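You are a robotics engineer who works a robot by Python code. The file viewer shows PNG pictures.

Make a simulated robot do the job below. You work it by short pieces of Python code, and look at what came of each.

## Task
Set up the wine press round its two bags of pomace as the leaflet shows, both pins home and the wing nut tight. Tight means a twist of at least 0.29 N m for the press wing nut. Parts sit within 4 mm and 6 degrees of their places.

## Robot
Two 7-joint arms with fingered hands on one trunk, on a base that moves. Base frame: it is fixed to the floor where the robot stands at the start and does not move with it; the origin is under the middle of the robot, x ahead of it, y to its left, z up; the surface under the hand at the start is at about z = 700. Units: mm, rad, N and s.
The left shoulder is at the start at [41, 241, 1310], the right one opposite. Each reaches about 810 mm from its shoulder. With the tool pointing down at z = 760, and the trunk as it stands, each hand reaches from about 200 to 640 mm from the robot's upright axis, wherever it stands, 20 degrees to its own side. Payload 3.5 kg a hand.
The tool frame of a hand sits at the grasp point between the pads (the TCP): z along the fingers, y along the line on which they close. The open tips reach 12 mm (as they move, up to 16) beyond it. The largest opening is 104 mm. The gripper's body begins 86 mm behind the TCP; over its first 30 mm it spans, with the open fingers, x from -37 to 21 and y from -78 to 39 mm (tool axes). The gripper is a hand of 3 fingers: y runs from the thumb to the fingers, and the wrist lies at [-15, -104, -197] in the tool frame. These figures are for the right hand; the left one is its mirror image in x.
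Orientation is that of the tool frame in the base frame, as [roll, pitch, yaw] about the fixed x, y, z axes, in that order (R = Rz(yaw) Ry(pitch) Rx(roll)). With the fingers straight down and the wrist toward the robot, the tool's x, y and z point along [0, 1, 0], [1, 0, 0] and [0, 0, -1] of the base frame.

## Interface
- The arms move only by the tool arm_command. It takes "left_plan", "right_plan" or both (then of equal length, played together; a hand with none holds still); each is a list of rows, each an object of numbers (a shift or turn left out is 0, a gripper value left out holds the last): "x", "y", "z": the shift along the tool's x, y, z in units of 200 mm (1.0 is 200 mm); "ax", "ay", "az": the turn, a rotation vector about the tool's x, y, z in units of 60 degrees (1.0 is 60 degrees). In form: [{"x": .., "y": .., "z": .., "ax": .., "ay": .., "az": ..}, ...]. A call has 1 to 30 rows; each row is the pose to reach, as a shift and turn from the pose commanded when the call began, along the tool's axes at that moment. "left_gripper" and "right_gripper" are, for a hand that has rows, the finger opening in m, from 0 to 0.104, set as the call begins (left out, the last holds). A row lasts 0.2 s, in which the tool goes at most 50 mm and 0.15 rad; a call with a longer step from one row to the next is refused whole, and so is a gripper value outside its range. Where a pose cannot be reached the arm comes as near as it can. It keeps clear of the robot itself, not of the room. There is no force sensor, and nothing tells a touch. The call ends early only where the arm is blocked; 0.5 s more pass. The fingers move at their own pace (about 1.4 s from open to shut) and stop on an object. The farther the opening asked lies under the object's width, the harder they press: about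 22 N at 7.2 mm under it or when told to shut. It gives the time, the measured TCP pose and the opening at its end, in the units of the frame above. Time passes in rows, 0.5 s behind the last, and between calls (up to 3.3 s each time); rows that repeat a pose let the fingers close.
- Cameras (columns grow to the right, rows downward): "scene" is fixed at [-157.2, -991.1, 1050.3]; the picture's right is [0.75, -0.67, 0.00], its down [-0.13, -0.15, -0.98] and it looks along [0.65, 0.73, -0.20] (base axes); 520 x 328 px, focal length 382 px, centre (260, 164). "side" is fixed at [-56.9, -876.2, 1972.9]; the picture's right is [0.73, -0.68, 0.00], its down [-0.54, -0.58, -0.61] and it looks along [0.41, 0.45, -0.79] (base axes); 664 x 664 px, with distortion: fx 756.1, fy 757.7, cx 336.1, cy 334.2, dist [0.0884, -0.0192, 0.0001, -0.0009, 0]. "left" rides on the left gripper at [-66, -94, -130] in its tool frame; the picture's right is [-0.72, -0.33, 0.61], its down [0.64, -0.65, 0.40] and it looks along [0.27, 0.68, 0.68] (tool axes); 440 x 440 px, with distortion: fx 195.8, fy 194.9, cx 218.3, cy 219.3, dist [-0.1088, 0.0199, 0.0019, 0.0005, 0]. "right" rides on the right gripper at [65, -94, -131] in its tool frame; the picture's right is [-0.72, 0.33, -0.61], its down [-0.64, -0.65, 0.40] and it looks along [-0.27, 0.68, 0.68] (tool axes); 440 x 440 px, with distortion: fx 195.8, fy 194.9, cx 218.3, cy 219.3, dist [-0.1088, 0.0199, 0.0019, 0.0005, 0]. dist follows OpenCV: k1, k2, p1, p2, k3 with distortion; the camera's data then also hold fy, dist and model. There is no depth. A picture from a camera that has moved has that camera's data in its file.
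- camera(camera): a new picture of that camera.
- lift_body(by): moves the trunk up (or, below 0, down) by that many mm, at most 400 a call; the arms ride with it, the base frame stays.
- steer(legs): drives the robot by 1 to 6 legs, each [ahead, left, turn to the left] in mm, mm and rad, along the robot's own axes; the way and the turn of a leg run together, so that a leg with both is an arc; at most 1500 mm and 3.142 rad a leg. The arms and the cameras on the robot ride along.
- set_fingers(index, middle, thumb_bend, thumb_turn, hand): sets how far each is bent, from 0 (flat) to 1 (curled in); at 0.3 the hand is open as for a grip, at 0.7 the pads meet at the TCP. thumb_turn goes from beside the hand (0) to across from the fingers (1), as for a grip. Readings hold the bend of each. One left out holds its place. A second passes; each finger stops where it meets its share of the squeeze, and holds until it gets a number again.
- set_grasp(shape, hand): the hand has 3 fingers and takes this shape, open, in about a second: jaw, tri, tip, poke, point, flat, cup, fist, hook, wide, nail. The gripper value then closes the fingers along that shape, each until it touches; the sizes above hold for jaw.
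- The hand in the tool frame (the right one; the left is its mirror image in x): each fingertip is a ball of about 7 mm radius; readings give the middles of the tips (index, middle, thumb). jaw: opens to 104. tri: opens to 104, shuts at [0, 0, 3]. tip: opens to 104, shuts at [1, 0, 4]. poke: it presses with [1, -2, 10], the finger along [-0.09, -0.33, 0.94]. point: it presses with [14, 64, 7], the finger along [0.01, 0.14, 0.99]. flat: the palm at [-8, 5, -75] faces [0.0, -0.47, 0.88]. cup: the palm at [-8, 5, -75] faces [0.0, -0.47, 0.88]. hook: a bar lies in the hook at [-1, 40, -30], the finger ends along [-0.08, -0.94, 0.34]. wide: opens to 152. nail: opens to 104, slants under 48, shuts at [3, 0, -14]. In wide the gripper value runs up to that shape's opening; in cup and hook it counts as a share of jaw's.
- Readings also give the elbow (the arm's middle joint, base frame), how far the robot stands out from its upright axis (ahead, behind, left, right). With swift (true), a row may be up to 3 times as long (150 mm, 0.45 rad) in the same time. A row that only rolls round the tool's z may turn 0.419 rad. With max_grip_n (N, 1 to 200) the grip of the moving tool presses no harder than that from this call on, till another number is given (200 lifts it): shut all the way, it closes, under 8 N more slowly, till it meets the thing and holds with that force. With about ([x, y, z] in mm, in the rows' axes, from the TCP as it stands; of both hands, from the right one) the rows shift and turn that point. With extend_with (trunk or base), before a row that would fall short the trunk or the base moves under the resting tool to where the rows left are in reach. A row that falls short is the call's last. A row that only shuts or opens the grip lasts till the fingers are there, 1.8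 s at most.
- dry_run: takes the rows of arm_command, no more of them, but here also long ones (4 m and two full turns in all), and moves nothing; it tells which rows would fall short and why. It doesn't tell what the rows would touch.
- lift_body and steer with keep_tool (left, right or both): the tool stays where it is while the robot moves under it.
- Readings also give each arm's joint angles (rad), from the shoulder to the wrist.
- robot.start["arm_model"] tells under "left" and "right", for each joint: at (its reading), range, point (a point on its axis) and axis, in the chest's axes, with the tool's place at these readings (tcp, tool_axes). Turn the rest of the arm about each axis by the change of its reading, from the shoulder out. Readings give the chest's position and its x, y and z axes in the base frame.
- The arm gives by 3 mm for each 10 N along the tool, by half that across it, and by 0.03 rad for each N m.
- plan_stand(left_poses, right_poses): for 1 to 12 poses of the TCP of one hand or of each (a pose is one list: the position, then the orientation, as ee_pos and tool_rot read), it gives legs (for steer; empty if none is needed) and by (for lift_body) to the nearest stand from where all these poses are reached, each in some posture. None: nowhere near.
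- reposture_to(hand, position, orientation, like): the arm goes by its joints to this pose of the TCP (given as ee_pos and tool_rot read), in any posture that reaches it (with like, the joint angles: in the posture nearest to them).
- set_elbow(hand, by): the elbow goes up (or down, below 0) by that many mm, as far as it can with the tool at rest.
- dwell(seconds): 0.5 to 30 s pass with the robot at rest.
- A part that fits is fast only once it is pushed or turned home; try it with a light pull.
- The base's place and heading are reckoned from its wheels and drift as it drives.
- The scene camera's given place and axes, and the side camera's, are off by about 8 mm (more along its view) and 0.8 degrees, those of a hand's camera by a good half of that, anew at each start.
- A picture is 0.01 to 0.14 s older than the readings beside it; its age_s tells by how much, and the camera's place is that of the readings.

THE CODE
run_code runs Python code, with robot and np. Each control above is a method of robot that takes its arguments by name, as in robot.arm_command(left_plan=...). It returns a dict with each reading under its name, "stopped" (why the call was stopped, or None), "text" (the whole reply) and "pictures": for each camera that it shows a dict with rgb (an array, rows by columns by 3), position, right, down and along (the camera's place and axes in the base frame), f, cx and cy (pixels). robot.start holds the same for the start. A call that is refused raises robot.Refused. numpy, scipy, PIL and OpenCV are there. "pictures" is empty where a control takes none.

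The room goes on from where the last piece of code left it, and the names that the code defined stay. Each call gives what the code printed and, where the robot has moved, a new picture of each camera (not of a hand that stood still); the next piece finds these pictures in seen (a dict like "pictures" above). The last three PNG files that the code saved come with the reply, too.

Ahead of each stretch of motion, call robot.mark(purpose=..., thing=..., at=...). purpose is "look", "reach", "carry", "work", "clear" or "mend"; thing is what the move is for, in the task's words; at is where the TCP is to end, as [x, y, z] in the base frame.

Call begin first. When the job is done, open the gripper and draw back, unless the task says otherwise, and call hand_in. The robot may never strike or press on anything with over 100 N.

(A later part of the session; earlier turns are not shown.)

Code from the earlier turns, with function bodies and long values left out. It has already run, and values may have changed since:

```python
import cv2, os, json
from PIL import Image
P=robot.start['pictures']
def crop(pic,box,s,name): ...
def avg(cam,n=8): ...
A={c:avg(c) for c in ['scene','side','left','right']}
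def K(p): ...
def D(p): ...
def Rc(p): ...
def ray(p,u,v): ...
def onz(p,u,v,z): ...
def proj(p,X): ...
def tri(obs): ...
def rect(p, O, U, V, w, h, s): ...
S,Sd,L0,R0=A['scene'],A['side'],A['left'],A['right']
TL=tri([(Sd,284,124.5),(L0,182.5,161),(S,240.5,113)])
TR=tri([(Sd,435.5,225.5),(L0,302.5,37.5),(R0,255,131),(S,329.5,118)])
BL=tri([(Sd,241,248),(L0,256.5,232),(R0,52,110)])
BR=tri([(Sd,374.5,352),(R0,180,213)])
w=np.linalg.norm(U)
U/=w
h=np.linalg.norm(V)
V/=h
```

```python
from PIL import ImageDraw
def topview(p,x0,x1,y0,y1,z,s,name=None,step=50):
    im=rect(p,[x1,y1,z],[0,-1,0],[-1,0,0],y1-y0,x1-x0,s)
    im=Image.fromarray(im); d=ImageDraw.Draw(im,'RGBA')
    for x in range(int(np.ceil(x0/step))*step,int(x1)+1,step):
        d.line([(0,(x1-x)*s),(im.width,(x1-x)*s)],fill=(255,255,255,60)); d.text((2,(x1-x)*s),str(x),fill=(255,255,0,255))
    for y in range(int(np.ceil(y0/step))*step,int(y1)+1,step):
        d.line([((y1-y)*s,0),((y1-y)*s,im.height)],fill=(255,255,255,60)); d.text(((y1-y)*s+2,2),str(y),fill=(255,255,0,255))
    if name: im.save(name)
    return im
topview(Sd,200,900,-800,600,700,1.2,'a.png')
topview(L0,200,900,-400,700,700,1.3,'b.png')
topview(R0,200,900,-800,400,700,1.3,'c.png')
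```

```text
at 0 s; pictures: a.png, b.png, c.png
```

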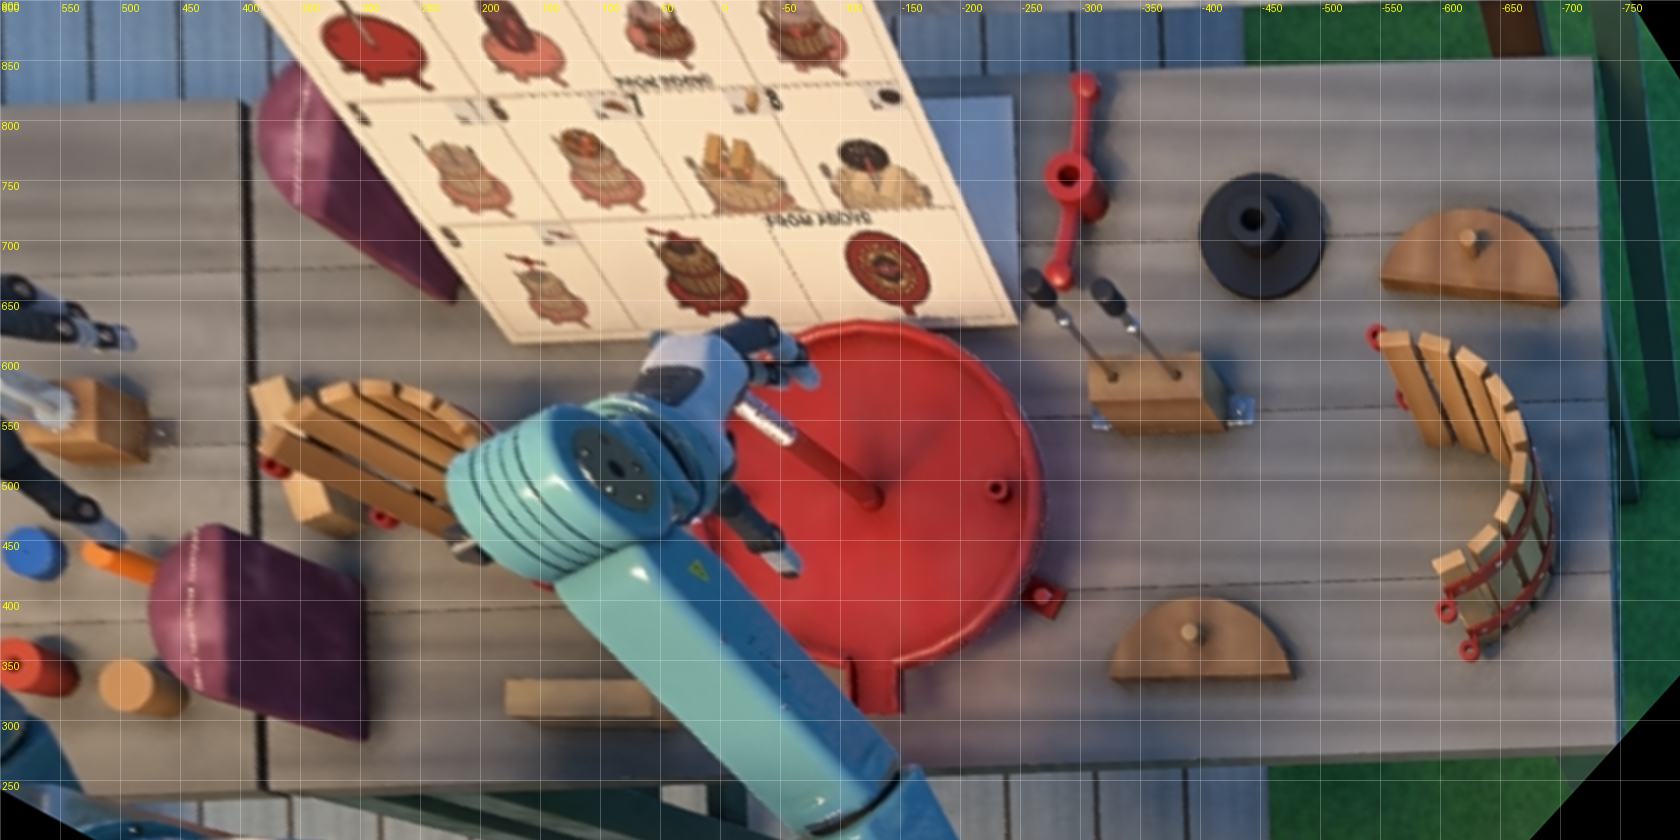

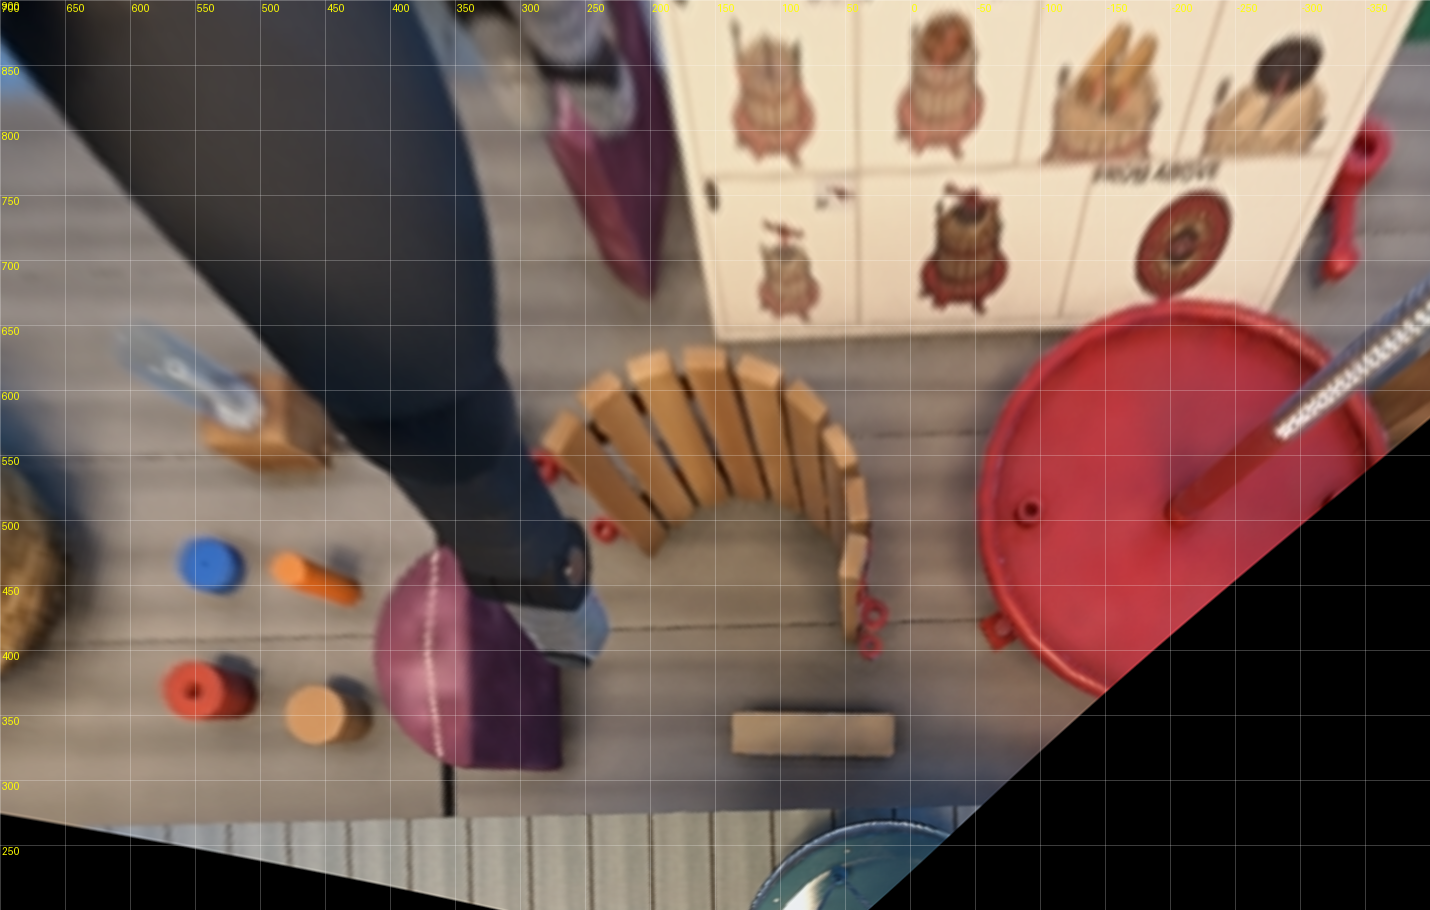

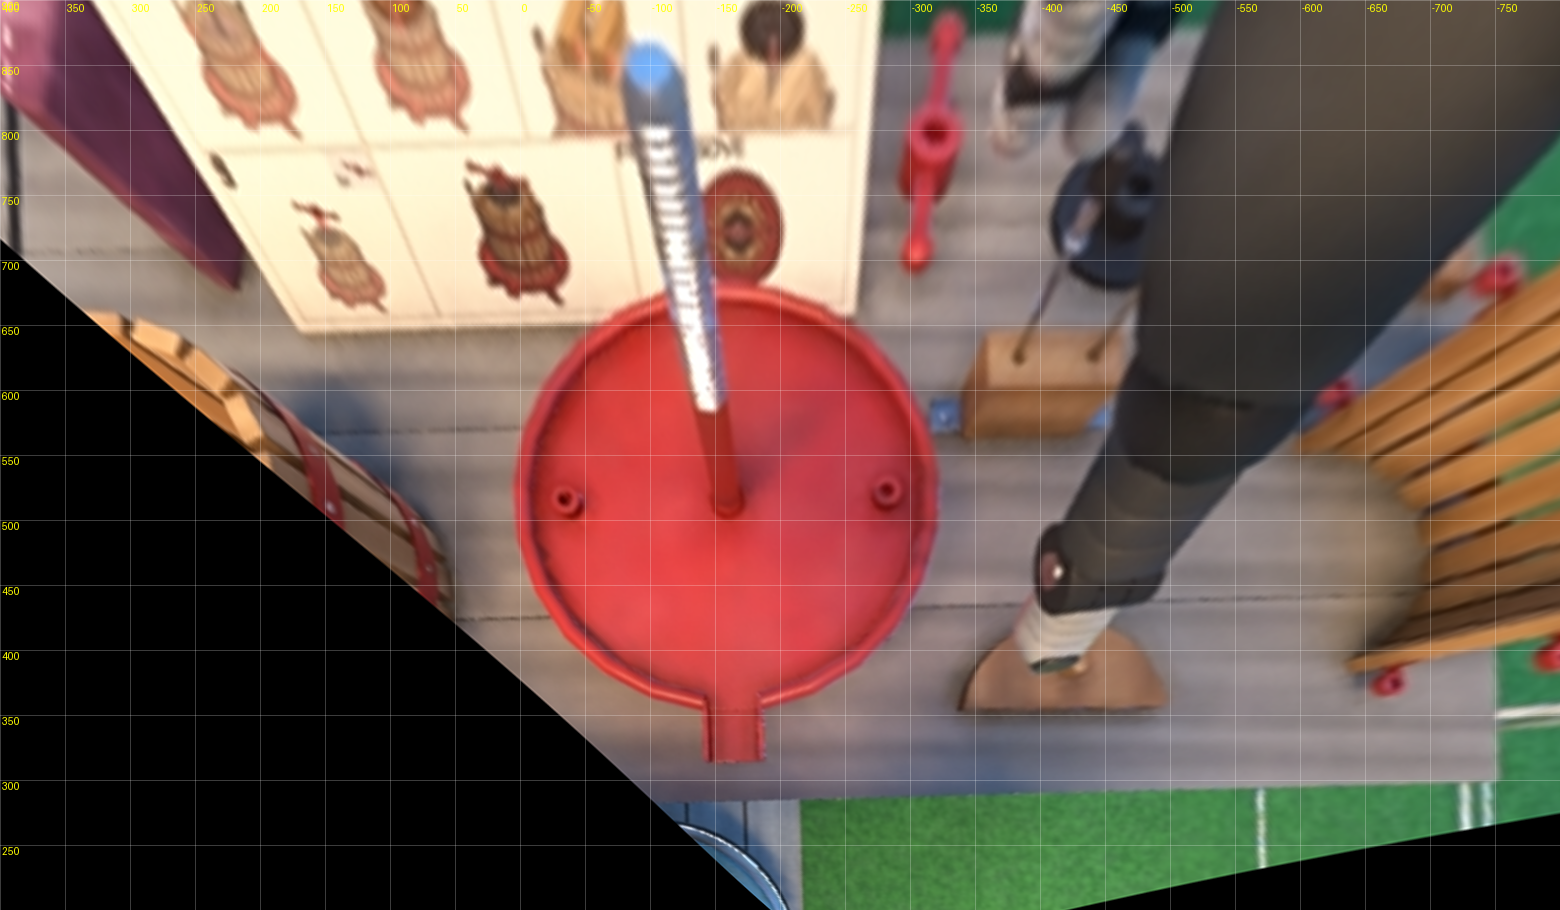

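```python
def zoom(p,box,s,name=None,step=10,pts=None,gamma=1.0):
    u0,v0,u1,v1=box
    M=np.array([[1/s,0,u0],[0,1/s,v0]],float)
    im=cv2.warpAffine(p['rgb'],M,(int((u1-u0)*s),int((v1-v0)*s)),flags=cv2.INTER_CUBIC|cv2.WARP_INVERSE_MAP)
    if gamma!=1: im=(255*(im/255.)**gamma).astype(np.uint8)
    im=Image.fromarray(im); d=ImageDraw.Draw(im,'RGBA')
    if step:
        for u in range(int(np.ceil(u0/step))*step,int(u1)+1,step):
            d.line([((u-u0)*s,0),((u-u0)*s,im.height)],fill=(255,255,255,45)); d.text(((u-u0)*s+2,2),str(u),fill=(255,255,0,255))
        for v in range(int(np.ceil(v0/step))*step,int(v1)+1,step):
            d.line([(0,(v-v0)*s),(im.width,(v-v0)*s)],fill=(255,255,255,45)); d.text((2,(v-v0)*s+1),str(v),fill=(255,255,0,255))
    if pts is not None:
        for q in pts:
            x,y=(q[0]-u0)*s,(q[1]-v0)*s
            d.ellipse([x-1.5,y-1.5,x+1.5,y+1.5],fill=(0,255,0,255))
    if name: im.save(name)
    return im
zoom(R0,(20,130,260,370),6,'a.png')
zoom(L0,(210,20,440,350),4.5,'b.png')
zoom(S,(160,100,360,280),8,'c.png')
```

```text
at 0 s; pictures: a.png, b.png, c.png
```

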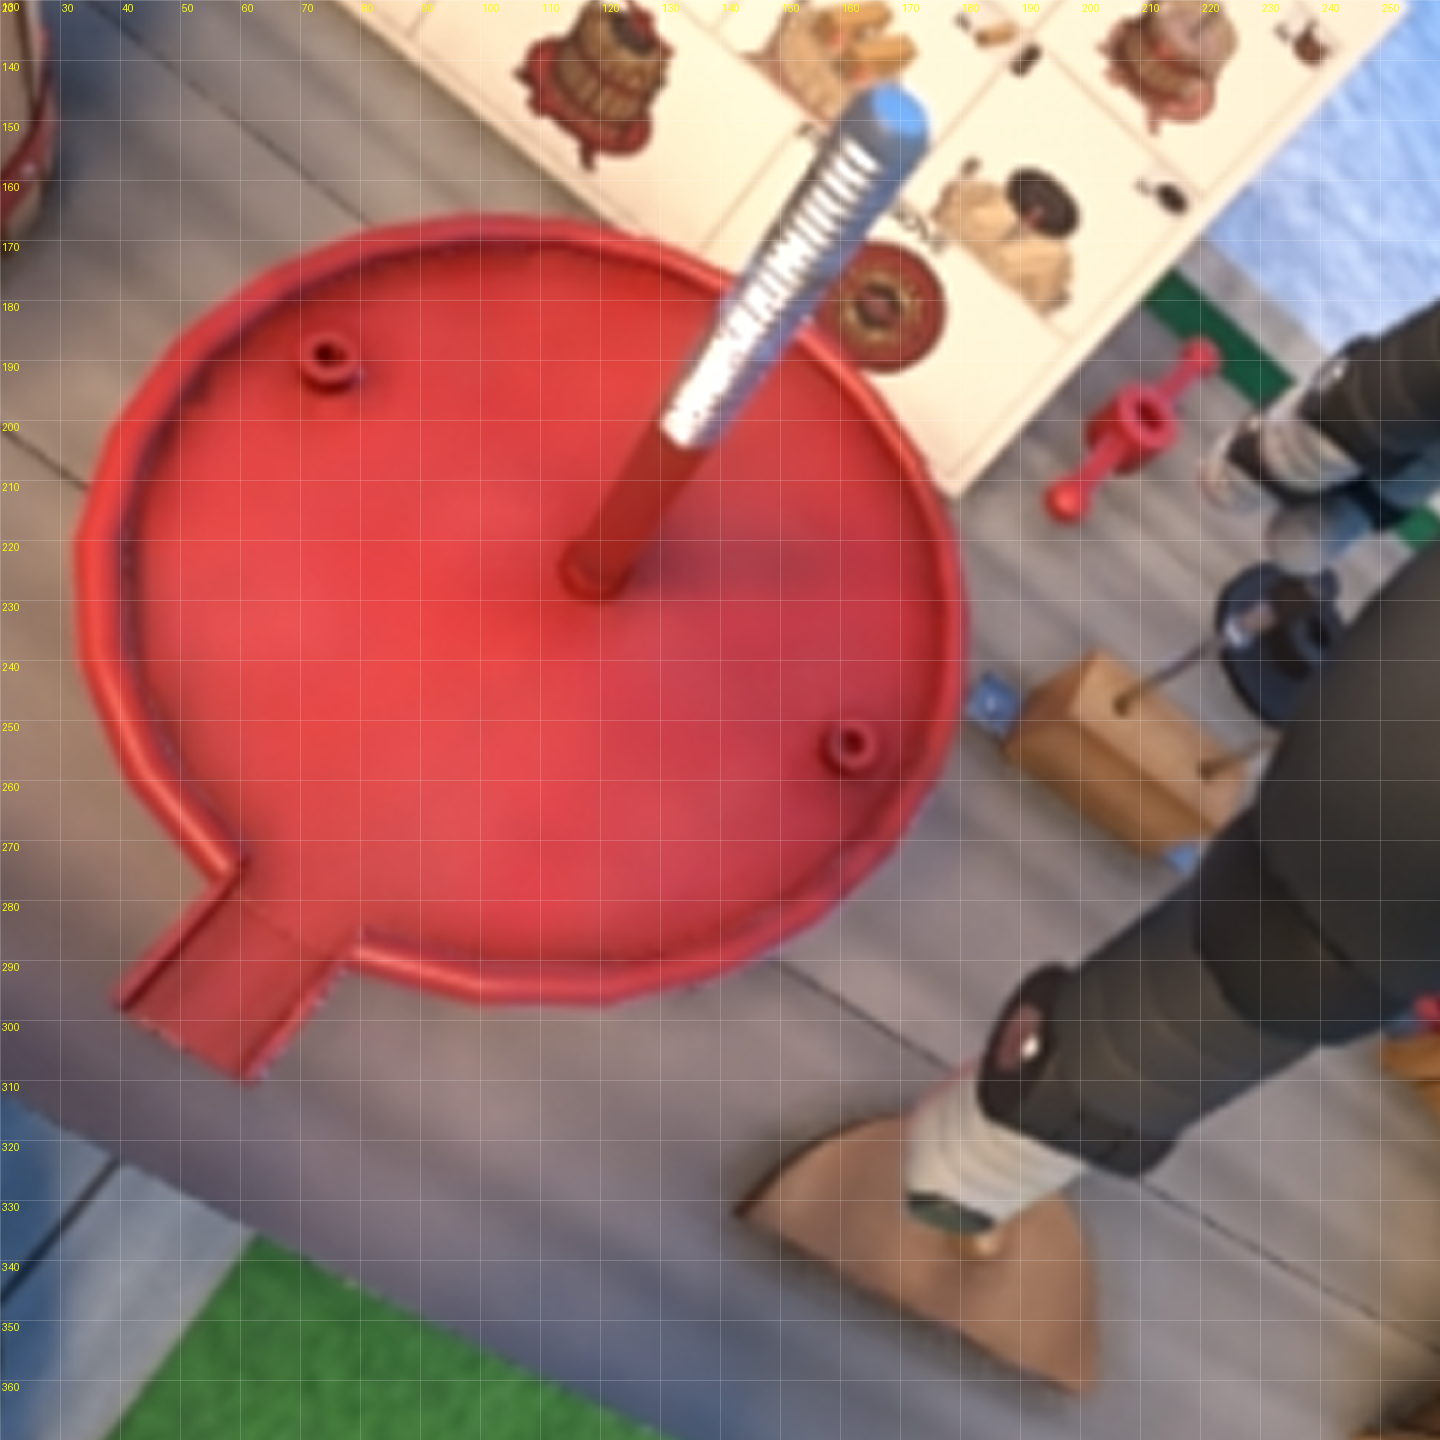

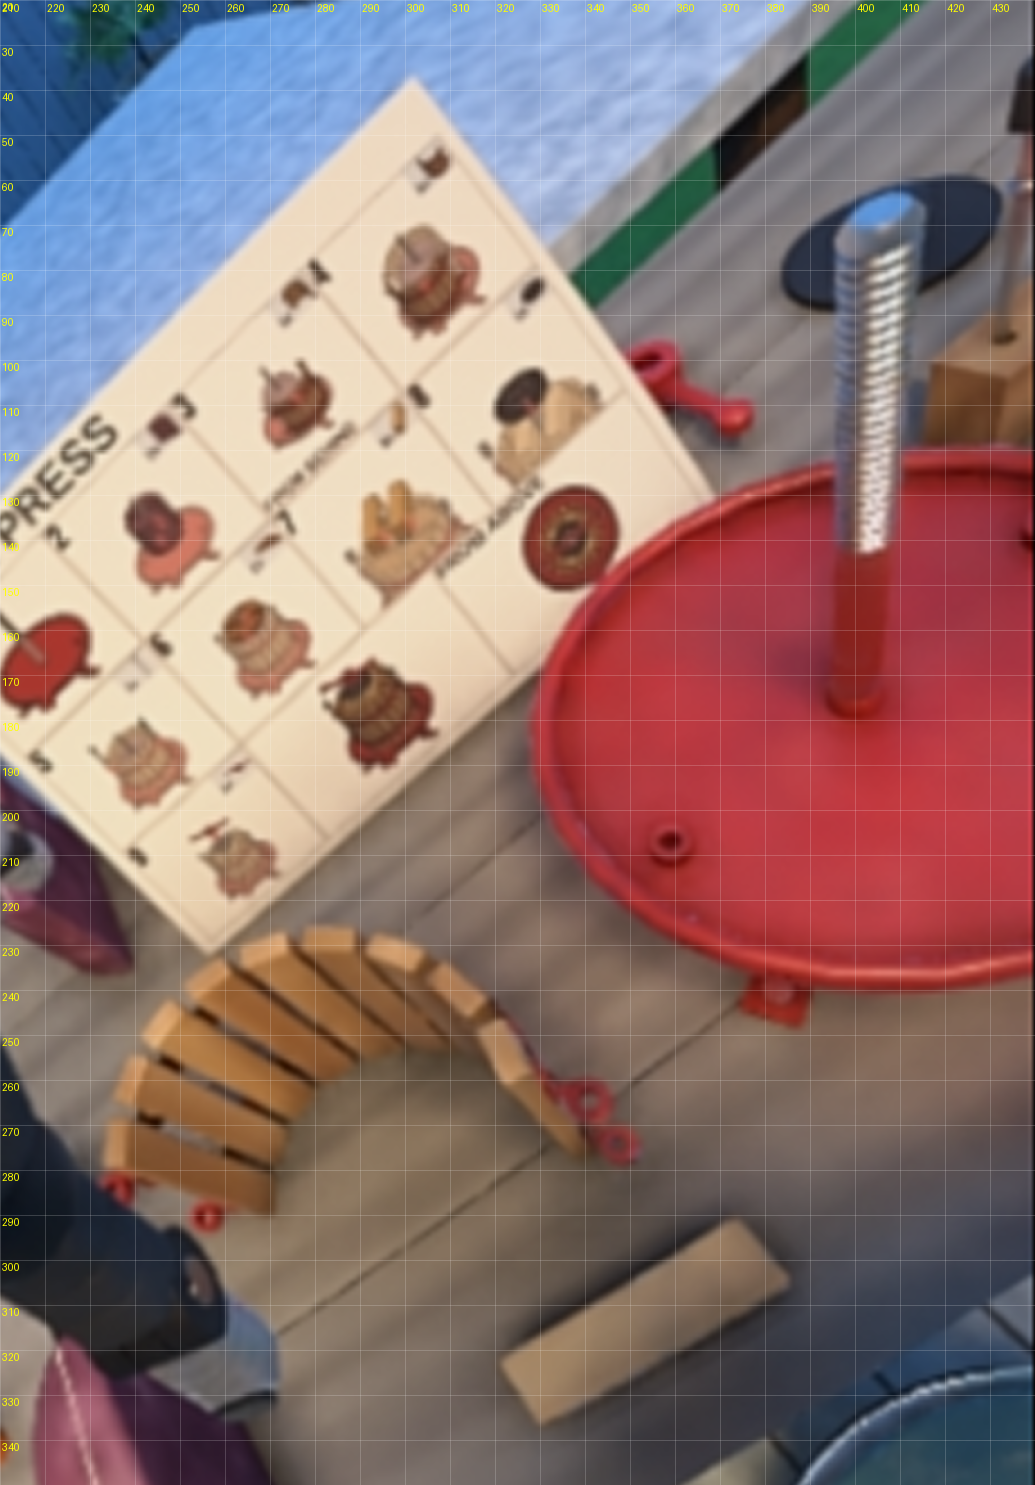

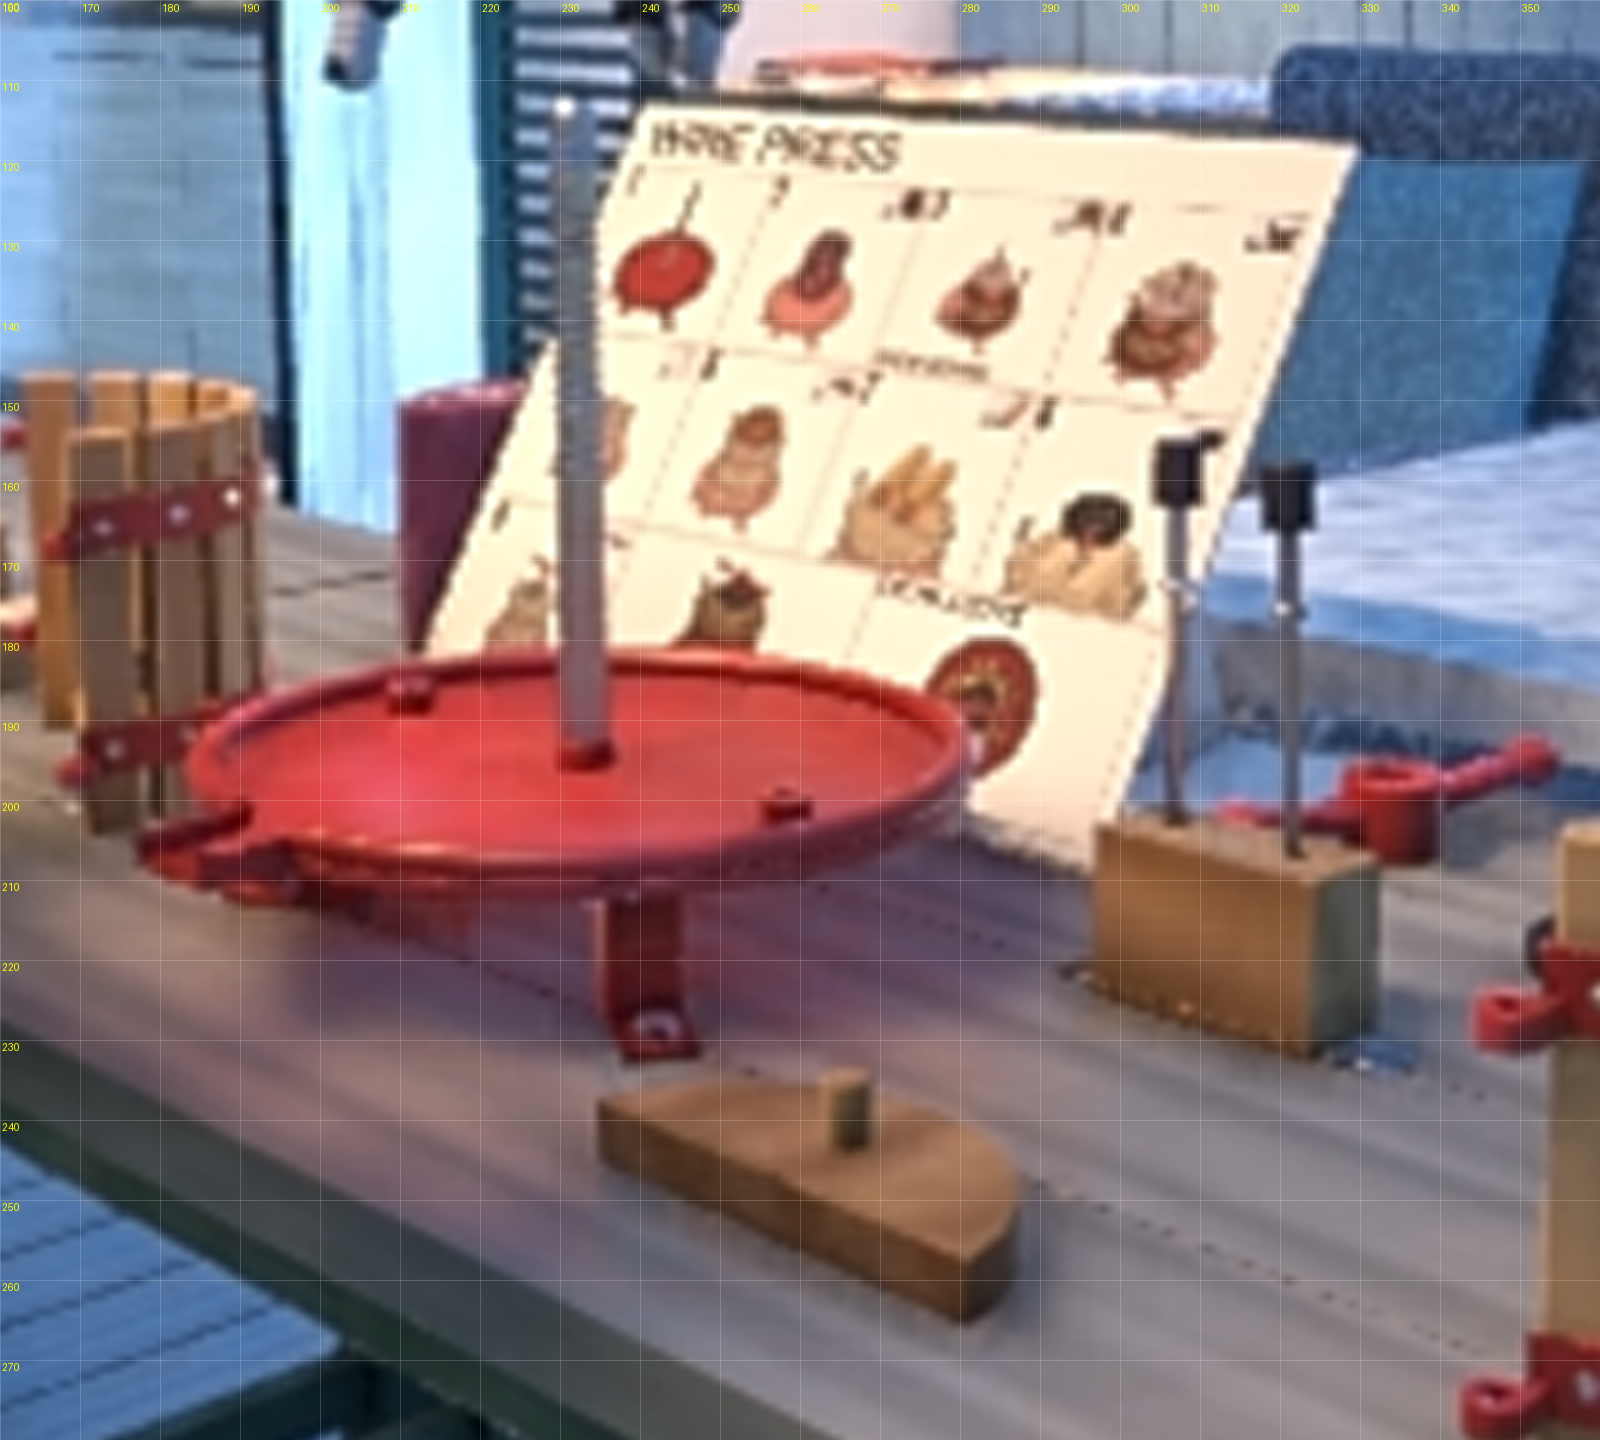

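```python
zoom(Sd,(200,290,500,530),5,'a.png')
zoom(S,(330,170,510,300),8,'b.png')
zoom(Sd,(400,410,640,664),5,'c.png')
```

```text
at 0 s; pictures: a.png, b.png, c.png
```

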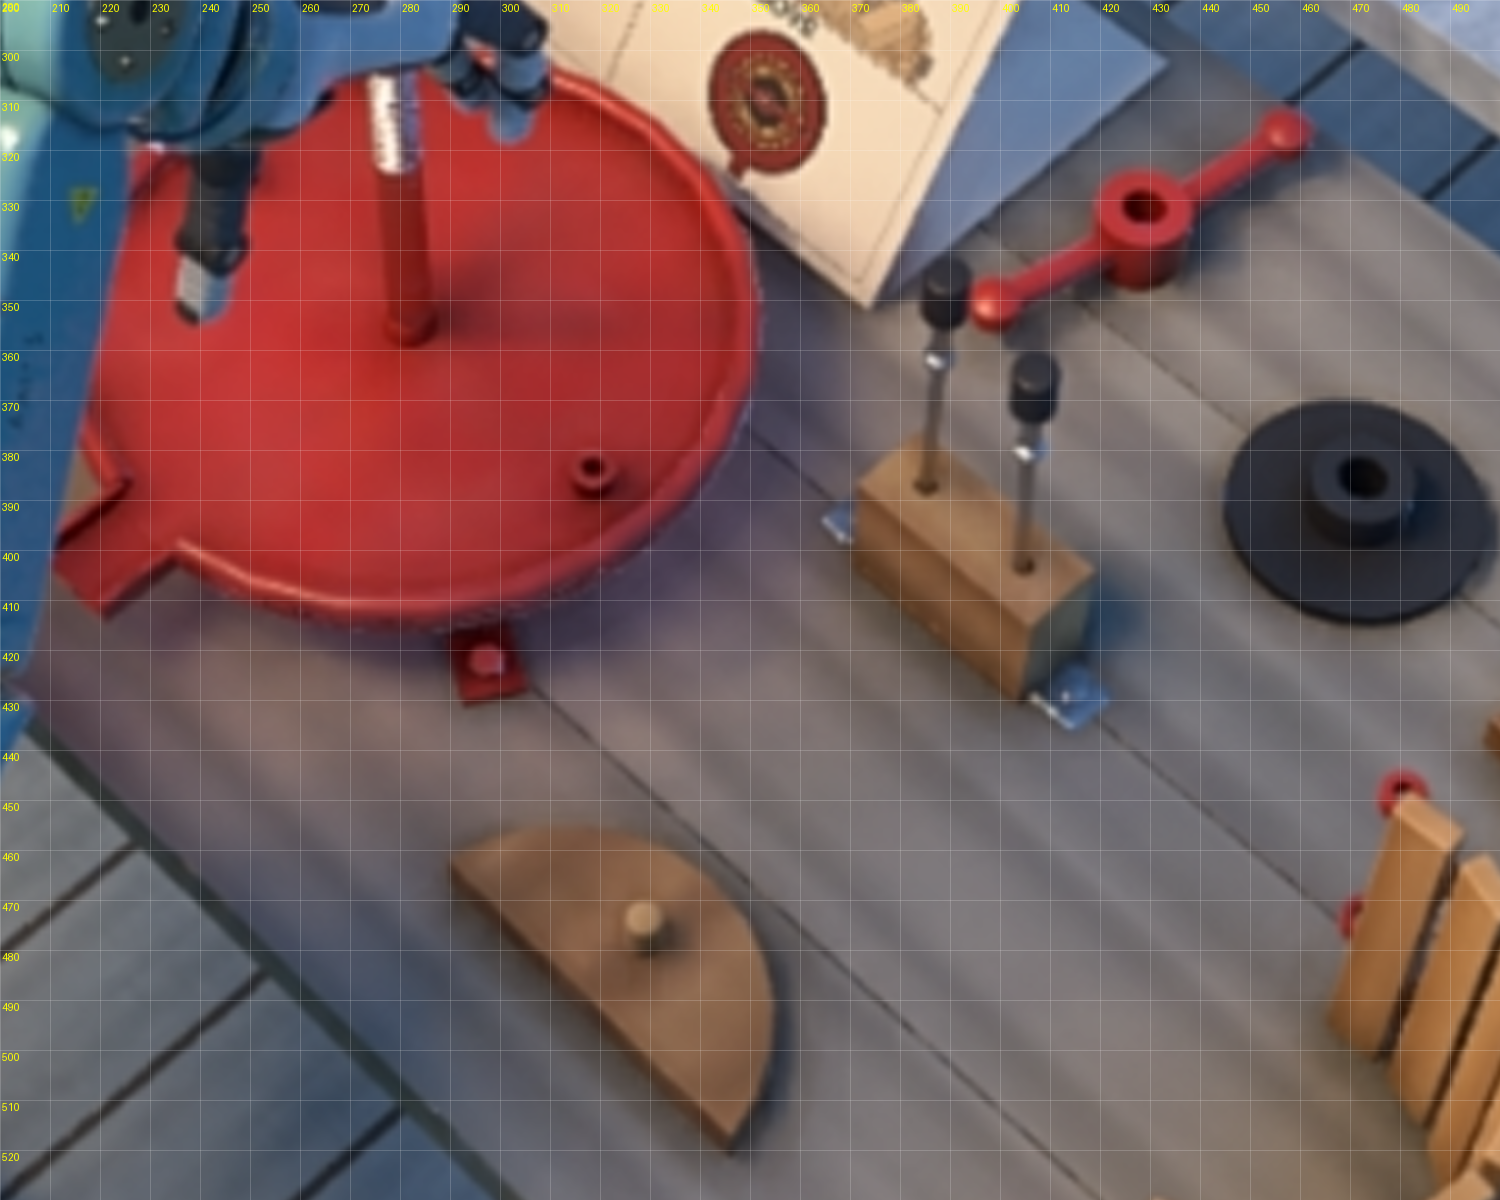

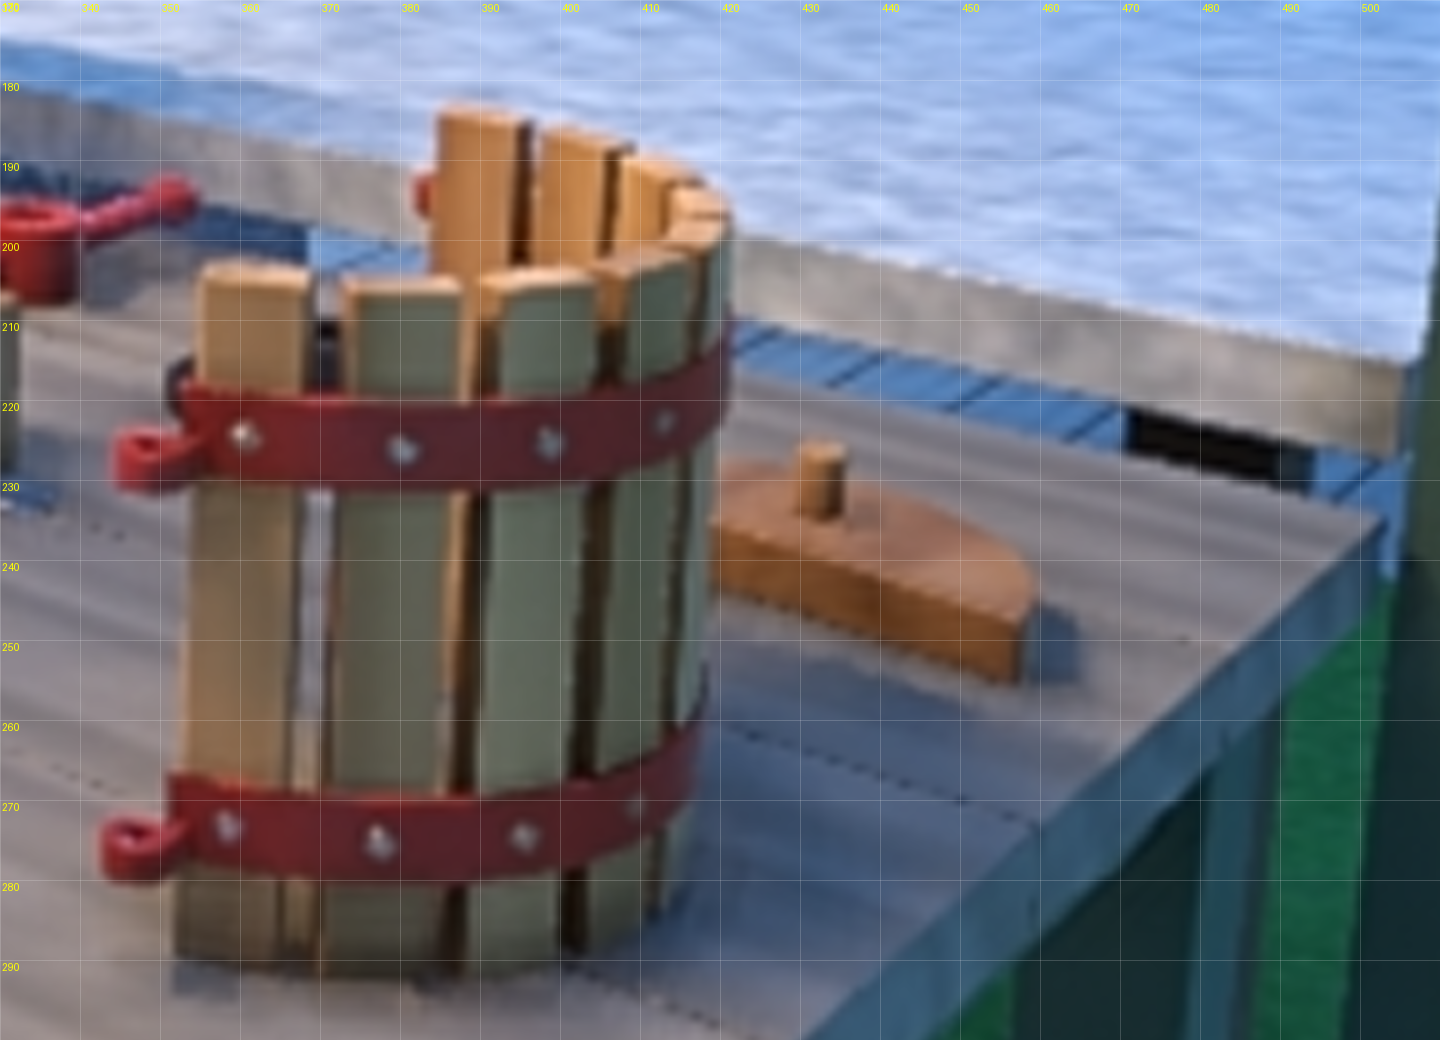

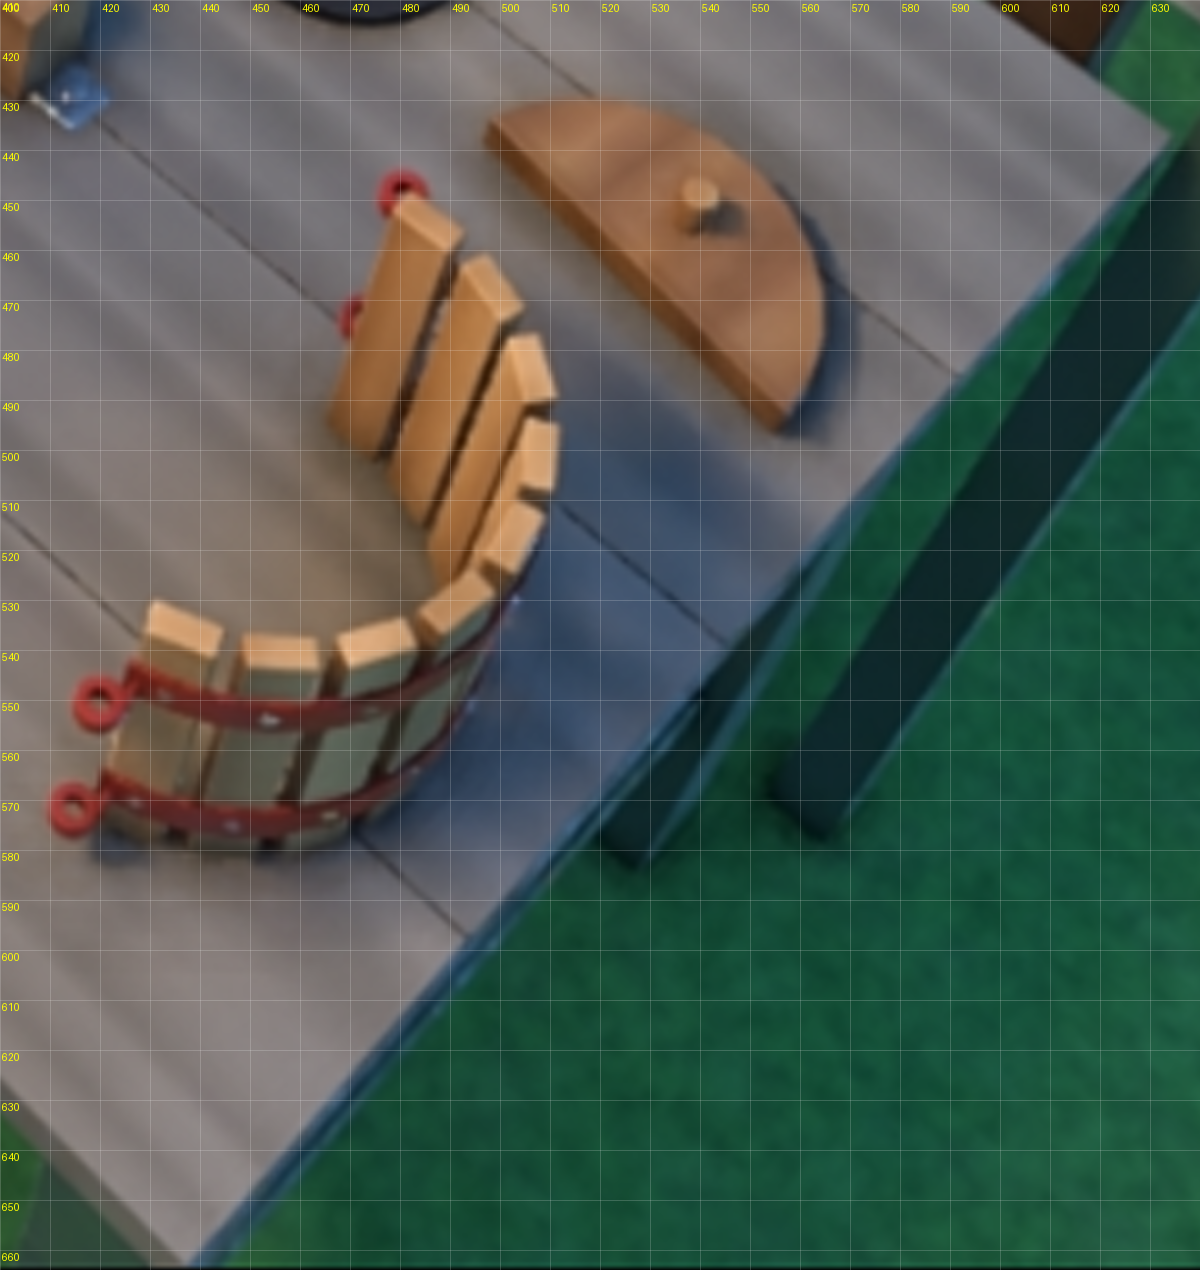

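```python
zoom(Sd,(20,110,310,370),5,'a.png')
zoom(S,(80,80,260,230),8,'b.png')
zoom(L0,(140,140,400,420),5,'c.png')
```

```text
at 0 s; pictures: a.png, b.png, c.png
```

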